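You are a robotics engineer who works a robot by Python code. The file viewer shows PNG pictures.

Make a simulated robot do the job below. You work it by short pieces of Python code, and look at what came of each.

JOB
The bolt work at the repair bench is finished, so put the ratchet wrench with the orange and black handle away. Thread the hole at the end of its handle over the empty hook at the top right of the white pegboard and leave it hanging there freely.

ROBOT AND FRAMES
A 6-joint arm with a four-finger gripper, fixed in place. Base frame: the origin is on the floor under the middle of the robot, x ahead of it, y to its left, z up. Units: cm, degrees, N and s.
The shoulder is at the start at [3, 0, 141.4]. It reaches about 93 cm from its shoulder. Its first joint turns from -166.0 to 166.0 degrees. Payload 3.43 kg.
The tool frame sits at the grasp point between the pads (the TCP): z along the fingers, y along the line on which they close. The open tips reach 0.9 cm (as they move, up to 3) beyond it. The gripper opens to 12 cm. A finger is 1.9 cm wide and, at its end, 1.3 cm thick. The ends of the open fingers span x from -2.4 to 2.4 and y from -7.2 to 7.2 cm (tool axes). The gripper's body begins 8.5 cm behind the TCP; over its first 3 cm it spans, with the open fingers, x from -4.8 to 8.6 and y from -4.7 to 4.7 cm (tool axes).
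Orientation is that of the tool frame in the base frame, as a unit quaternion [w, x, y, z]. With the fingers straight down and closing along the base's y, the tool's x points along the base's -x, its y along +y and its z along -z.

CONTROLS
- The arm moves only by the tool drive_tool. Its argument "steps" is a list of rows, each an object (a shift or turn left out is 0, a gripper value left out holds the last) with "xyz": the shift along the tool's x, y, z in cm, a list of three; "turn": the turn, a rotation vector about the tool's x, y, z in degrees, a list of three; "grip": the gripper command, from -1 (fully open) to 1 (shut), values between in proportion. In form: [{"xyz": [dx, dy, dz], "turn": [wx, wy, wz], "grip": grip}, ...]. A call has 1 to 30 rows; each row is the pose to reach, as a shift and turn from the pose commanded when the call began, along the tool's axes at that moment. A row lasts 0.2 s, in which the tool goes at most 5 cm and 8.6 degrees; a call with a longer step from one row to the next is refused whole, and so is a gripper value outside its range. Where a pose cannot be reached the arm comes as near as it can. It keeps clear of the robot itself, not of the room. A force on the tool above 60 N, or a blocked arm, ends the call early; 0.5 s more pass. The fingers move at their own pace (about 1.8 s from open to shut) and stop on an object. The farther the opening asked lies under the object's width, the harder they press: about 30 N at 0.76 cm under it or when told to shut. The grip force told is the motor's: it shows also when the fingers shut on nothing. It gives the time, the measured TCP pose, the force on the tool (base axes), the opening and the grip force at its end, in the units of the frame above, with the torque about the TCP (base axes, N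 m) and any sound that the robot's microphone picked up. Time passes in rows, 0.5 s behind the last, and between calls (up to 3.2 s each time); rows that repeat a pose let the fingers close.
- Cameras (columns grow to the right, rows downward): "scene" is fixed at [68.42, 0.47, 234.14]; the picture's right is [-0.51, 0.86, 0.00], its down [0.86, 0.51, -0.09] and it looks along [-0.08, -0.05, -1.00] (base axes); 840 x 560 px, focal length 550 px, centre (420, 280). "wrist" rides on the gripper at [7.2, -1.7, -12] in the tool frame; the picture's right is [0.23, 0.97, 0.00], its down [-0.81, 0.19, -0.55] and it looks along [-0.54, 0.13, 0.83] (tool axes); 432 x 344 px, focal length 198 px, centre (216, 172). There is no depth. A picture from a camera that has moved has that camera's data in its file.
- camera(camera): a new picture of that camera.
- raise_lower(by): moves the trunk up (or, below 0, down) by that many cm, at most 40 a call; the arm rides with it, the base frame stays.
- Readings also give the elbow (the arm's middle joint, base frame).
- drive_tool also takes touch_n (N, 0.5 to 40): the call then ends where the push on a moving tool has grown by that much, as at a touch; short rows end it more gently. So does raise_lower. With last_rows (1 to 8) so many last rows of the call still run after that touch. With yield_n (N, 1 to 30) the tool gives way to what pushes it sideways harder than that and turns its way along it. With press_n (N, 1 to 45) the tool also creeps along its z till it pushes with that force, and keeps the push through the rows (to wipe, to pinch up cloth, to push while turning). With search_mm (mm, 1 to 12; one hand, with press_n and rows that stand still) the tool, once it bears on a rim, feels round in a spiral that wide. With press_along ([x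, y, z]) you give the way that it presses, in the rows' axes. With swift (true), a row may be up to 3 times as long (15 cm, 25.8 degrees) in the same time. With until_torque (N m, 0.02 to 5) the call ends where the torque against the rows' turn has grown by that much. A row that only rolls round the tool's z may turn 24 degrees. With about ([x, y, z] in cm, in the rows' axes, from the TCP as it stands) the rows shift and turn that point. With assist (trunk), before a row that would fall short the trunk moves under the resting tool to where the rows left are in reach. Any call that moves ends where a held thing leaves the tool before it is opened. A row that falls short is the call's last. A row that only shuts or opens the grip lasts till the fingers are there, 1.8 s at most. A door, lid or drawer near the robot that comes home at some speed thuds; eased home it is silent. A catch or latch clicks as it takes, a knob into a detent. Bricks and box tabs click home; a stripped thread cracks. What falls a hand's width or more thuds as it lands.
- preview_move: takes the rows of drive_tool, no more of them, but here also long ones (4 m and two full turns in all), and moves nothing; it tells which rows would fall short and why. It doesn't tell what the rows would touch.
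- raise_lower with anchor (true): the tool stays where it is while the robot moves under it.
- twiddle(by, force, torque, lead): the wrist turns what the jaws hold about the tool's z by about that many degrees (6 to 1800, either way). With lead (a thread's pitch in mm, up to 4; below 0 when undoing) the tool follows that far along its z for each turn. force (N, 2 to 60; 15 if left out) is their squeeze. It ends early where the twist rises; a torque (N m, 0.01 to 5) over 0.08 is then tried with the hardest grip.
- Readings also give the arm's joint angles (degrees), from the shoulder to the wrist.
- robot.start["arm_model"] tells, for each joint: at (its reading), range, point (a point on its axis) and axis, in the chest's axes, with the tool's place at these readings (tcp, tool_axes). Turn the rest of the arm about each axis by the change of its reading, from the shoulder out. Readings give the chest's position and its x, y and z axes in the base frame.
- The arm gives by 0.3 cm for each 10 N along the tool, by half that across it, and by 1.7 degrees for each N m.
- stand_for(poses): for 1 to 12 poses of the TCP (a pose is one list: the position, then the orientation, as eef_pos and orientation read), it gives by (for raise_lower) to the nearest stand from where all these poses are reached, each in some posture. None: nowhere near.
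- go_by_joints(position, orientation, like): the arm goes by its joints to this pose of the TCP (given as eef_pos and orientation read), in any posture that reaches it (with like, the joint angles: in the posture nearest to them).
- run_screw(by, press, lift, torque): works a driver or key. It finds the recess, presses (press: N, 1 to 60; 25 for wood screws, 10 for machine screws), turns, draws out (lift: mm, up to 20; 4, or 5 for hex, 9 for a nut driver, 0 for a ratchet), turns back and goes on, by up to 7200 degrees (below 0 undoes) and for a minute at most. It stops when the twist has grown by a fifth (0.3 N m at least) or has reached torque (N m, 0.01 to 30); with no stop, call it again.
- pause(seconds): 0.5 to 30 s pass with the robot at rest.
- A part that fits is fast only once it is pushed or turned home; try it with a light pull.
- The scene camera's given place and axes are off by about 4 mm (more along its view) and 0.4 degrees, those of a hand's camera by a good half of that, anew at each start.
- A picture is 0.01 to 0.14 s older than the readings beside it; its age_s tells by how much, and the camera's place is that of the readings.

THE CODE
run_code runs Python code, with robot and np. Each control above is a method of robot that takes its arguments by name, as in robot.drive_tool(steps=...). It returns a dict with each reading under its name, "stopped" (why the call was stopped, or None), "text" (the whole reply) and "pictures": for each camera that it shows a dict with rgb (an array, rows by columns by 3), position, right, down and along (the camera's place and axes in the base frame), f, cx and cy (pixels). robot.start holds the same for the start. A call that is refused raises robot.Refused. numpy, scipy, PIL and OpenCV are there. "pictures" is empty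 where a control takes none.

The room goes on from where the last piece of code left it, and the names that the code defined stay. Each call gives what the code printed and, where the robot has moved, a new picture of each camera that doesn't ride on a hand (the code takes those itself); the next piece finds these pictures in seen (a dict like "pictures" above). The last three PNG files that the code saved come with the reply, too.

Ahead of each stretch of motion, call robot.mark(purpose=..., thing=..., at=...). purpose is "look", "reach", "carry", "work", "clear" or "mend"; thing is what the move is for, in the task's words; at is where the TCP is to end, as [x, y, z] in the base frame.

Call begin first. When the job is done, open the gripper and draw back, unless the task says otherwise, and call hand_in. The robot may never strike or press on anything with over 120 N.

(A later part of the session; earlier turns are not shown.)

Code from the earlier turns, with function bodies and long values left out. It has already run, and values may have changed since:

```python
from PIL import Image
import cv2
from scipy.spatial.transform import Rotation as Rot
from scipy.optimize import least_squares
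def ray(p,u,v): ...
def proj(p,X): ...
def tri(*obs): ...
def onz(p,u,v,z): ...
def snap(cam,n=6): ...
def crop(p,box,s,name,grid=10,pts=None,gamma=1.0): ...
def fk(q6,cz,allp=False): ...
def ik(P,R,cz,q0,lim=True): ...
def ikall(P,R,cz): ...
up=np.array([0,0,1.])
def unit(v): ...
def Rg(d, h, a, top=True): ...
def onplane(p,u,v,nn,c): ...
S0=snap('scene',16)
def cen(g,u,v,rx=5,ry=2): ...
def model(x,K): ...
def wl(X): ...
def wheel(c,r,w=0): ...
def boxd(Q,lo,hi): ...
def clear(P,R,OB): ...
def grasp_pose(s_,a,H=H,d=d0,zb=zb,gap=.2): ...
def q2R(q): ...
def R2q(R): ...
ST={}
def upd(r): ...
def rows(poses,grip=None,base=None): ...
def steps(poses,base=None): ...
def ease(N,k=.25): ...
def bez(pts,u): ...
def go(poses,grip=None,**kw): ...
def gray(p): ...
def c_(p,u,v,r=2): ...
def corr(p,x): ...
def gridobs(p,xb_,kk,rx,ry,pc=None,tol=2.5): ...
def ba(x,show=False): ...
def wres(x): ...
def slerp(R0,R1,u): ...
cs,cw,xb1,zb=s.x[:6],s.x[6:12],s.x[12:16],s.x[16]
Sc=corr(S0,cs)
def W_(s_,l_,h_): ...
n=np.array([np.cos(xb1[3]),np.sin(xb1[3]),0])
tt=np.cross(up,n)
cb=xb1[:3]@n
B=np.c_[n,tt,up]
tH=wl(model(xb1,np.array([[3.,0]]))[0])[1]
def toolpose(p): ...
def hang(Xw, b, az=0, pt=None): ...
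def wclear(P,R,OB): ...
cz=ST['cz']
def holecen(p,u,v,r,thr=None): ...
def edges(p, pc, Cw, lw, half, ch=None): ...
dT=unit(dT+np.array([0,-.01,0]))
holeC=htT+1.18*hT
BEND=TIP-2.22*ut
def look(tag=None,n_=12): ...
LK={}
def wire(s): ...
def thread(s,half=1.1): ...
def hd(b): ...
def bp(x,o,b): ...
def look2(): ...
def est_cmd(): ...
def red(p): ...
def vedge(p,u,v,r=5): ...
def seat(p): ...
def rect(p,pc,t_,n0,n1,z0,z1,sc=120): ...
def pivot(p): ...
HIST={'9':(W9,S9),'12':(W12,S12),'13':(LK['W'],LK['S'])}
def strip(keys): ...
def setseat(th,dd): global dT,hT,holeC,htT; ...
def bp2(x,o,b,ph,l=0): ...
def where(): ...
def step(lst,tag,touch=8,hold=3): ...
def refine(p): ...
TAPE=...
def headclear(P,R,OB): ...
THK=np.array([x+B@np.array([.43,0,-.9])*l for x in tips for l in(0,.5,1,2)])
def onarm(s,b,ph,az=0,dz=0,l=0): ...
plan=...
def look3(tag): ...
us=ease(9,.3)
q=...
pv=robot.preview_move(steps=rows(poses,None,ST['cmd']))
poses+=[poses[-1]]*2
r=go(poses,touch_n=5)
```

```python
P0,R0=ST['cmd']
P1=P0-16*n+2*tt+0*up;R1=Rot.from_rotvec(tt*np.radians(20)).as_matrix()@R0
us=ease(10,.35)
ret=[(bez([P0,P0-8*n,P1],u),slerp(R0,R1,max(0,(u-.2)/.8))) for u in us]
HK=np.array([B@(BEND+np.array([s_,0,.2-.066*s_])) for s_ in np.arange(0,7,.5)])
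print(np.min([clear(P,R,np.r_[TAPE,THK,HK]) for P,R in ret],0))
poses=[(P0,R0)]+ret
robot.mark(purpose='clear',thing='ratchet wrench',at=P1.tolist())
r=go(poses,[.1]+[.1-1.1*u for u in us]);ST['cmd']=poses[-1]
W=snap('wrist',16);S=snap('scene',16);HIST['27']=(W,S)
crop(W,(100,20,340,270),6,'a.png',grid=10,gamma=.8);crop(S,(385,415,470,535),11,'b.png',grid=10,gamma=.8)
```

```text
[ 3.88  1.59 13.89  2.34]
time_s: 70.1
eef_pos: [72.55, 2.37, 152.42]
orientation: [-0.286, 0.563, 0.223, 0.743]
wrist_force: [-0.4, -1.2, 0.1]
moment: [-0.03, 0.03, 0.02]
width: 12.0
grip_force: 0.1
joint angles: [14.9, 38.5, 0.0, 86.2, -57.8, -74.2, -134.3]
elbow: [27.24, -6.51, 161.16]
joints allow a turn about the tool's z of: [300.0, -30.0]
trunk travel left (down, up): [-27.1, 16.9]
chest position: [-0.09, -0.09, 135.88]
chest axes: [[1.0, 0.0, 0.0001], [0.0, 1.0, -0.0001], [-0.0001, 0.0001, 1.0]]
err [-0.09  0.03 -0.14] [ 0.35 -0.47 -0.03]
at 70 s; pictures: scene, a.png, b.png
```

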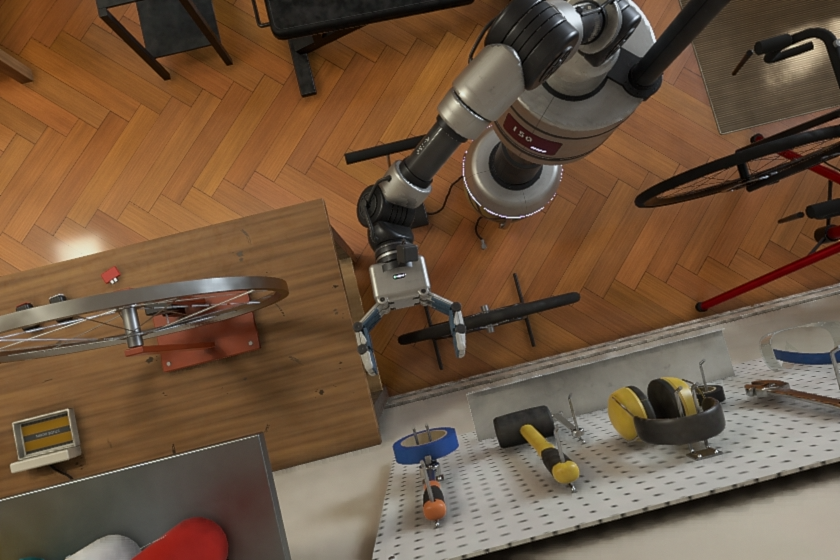

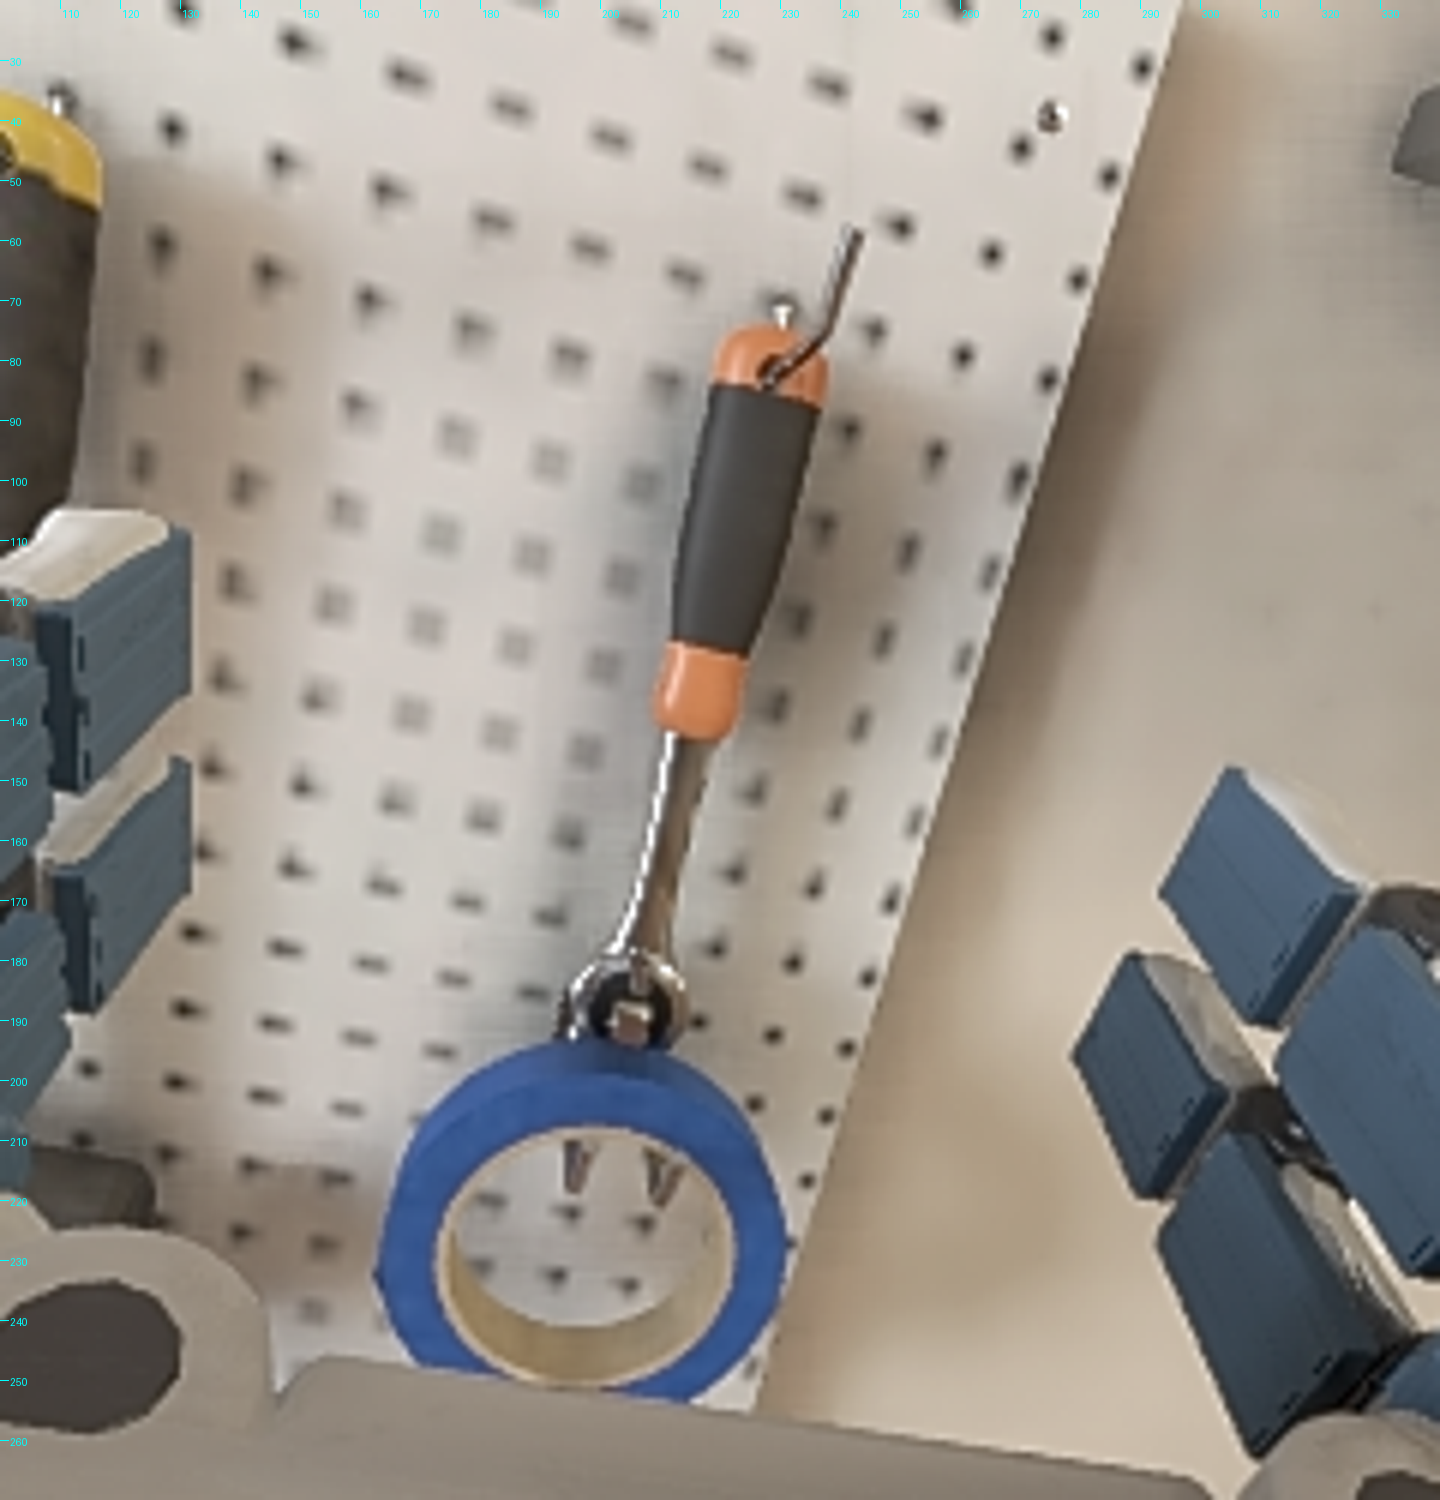

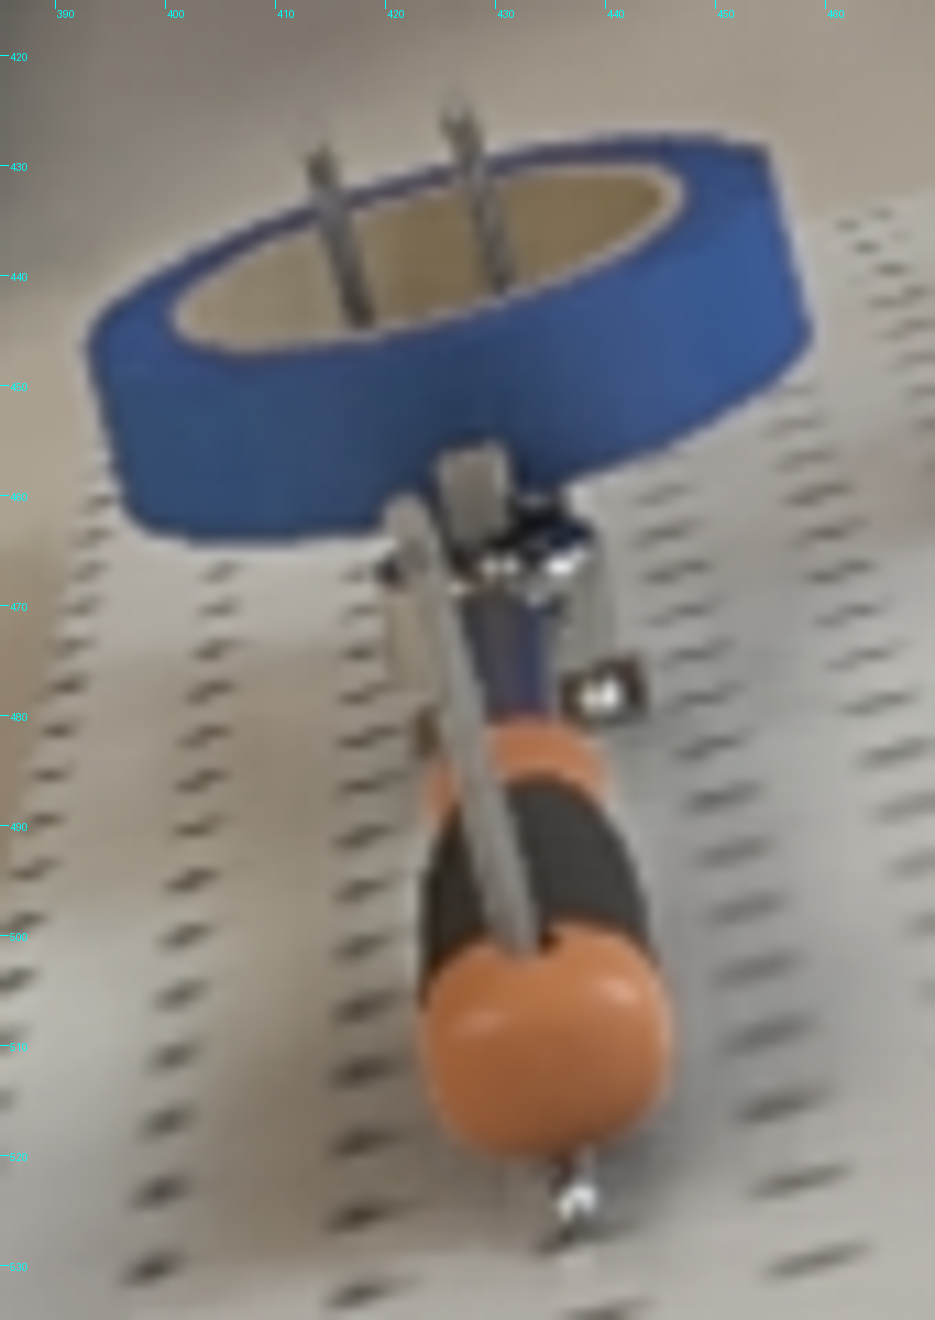

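```python
r=upd(robot.pause(seconds=2.0));print(r['text'])
Wb=snap('wrist',24);Sb=snap('scene',24);Wc=corr(Wb,cw)
kk=[(i,j) for i in(0,1,5,6,7,8) for j in range(-8,3)]
Kk,Uo=gridobs(Wb,xb1,kk,5,4,Wc,3)
s=least_squares(lambda x:np.r_[((proj(corr(Wc,x),model(xb1,Kk))-Uo)/.6).ravel(),x/[.12,.12,.12,.25,.25,.25]],np.zeros(6),loss='soft_l1');Wr=corr(Wc,s.x);print(len(Kk),s.x)
O=np.array([cb,tH,0])
X,e=tri((Sc,427.6,455.6),(Wr,205.3,189));print('drive top front',wl(X)-O,e)
for u in(194.5,210.5,213.5,216.5): print('tape back edge',u,wl(onplane(Wr,u,vedge(Wb,u,{194.5:193.3,210.5:195.3,213.5:197,216.5:199}[u],3),n,cb-3.6))-O)
def nrm(p): a=p['rgb'].astype(float);return a/a[380:,500:].mean()*120
D=np.abs(nrm(Sb)-nrm(S0)).mean(2);Image.fromarray(np.clip(D*6,0,255).astype(np.uint8)).resize((1680,1120)).save('c.png')
print('shift since release',cv2.phaseCorrelate(gray(HIST['27'][0])[150:200,180:230],gray(Wb)[150:200,180:230]))
crop(Wb,(180,168,230,218),24,'a.png',grid=5,gamma=.7);crop(Sb,(408,445,448,485),28,'b.png',grid=5,gamma=.6)
```

```text
time_s: 72.1
eef_pos: [72.59, 2.37, 152.4]
orientation: [-0.286, 0.562, 0.223, 0.743]
wrist_force: [-0.2, 0.1, 0.2]
mean force: [0.12, 0.15, -0.13]
moment: [0.02, -0.01, -0.02]
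width: 12.0
grip_force: 0.1
joint angles: [14.8, 38.5, 0.0, 86.1, -57.7, -74.2, -134.3]
elbow: [27.24, -6.51, 161.16]
trunk travel left (down, up): [-27.1, 16.9]
chest position: [-0.07, -0.1, 135.88]
chest axes: [[1.0, 0.0, 0.0], [0.0, 1.0, 0.0], [0.0, 0.0, 1.0]]
50 [ 0.06 -0.01 -0.07  0.05  0.11  0.2 ]
drive top front [ -4.79   0.19 143.7 ] [0.01, 0.01]
tape back edge 194.5 [ -3.6    1.7  142.47]
tape back edge 210.5 [ -3.6   -1.13 142.18]
tape back edge 213.5 [ -3.6   -1.7  142.01]
tape back edge 216.5 [ -3.6   -2.3  141.76]
shift since release ((0.1862335163902955, 0.04018515992589755), 0.8212338080115397)
at 72 s; pictures: scene, c.png, a.png, b.png
```

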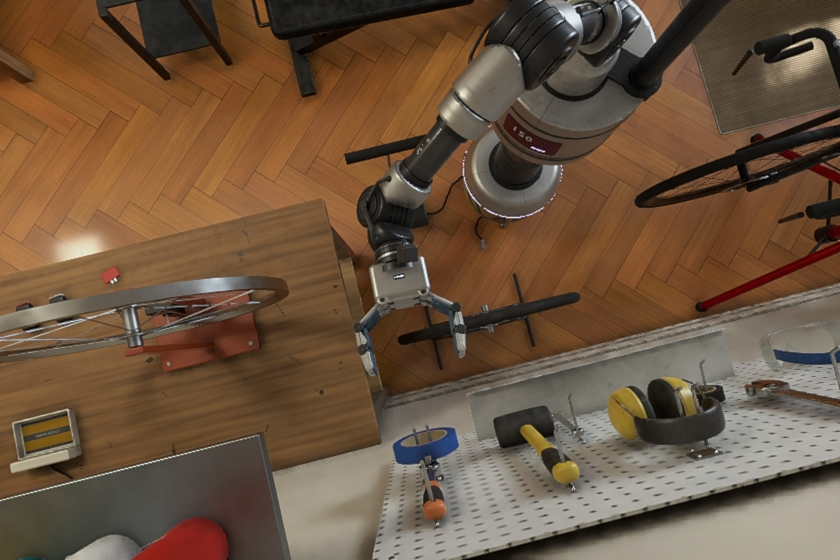

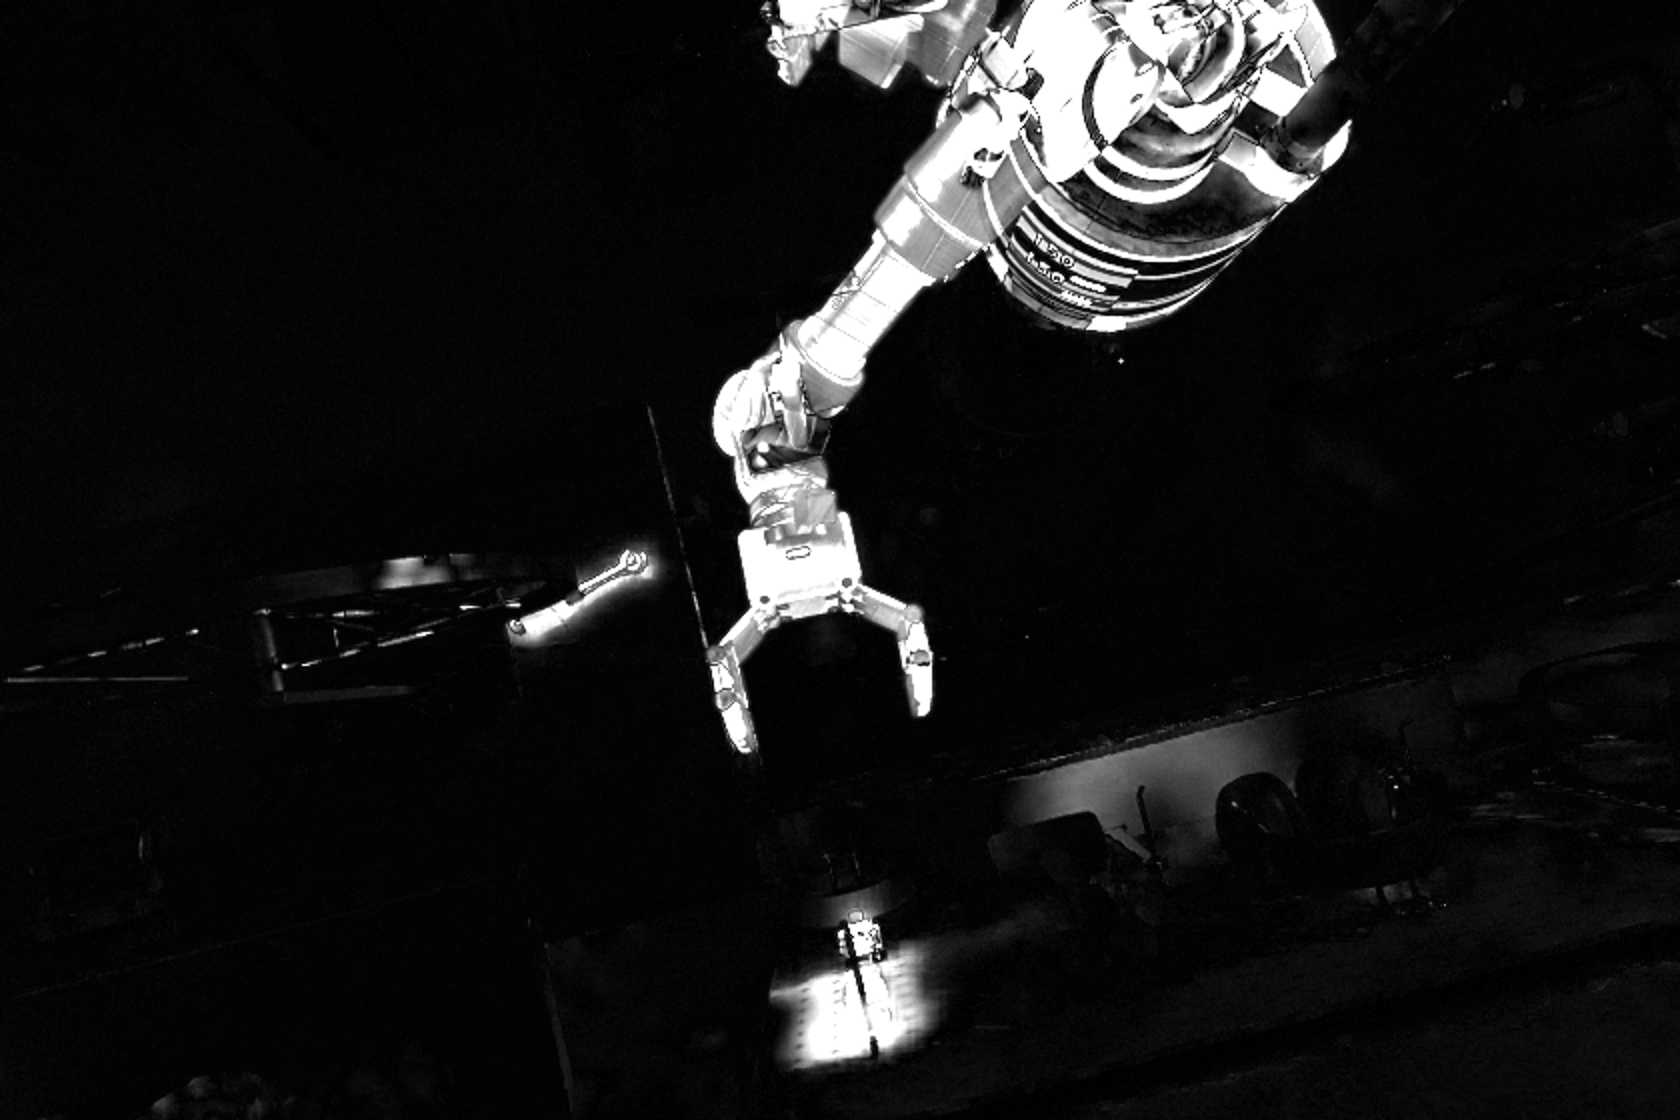

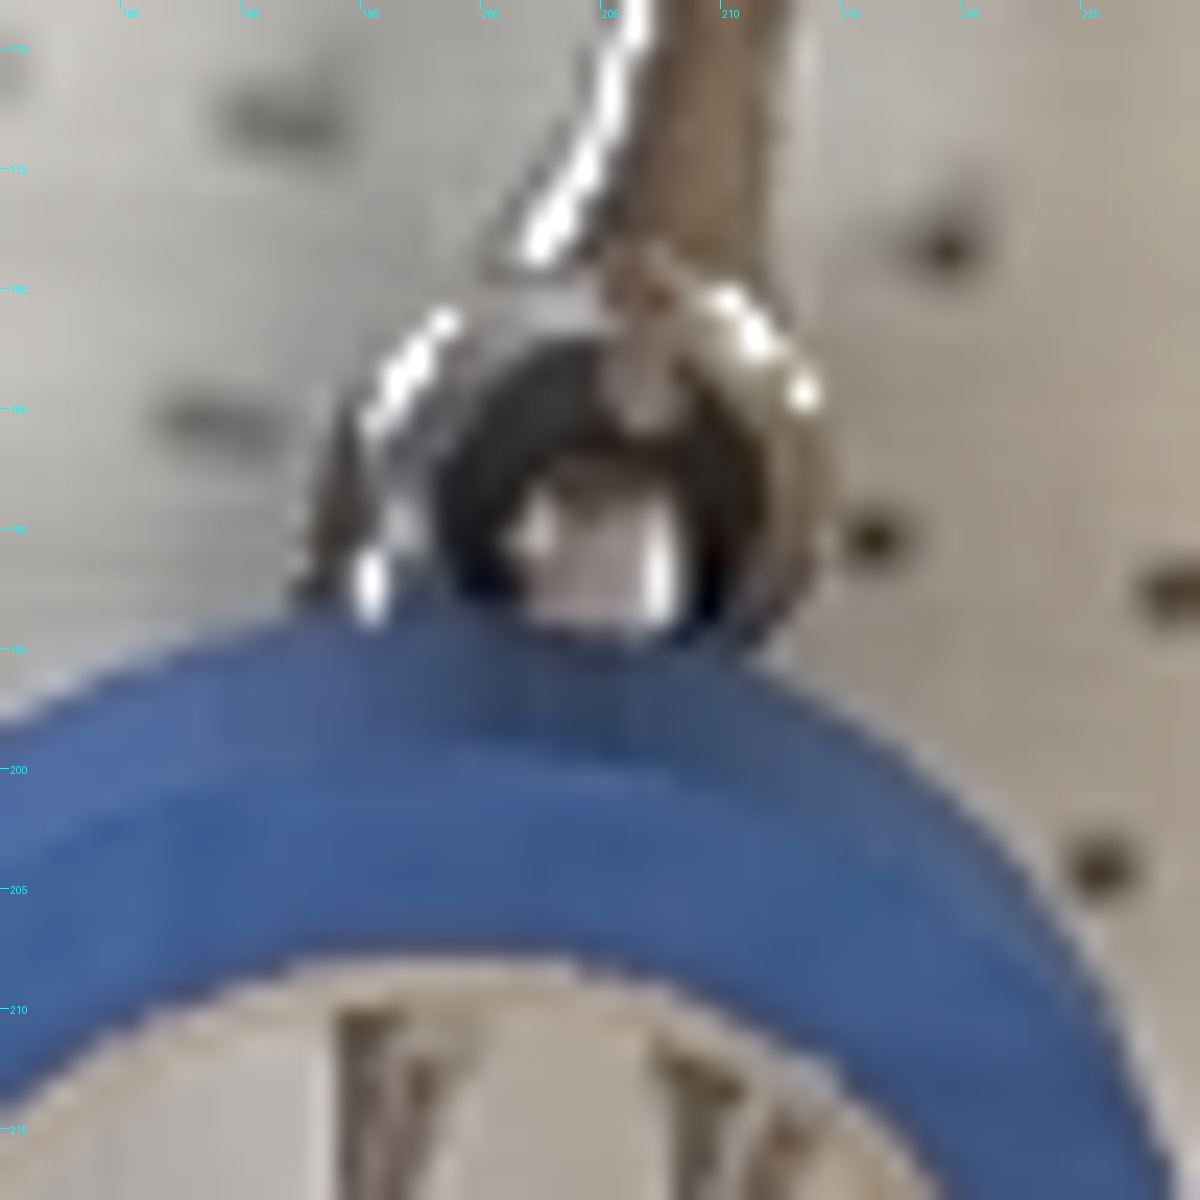

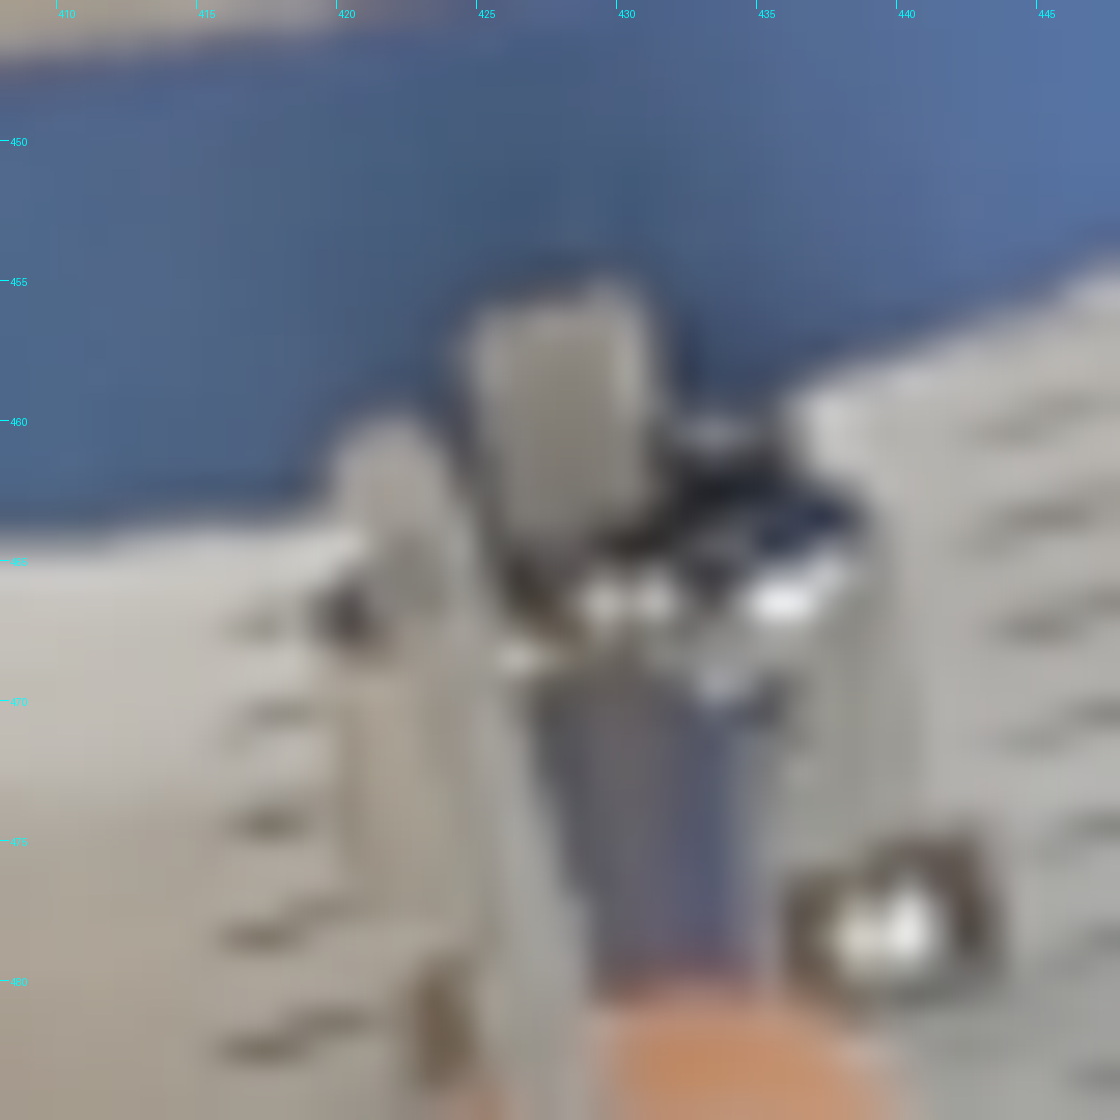

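Request:
hand_in()

```text
Handed in.
```

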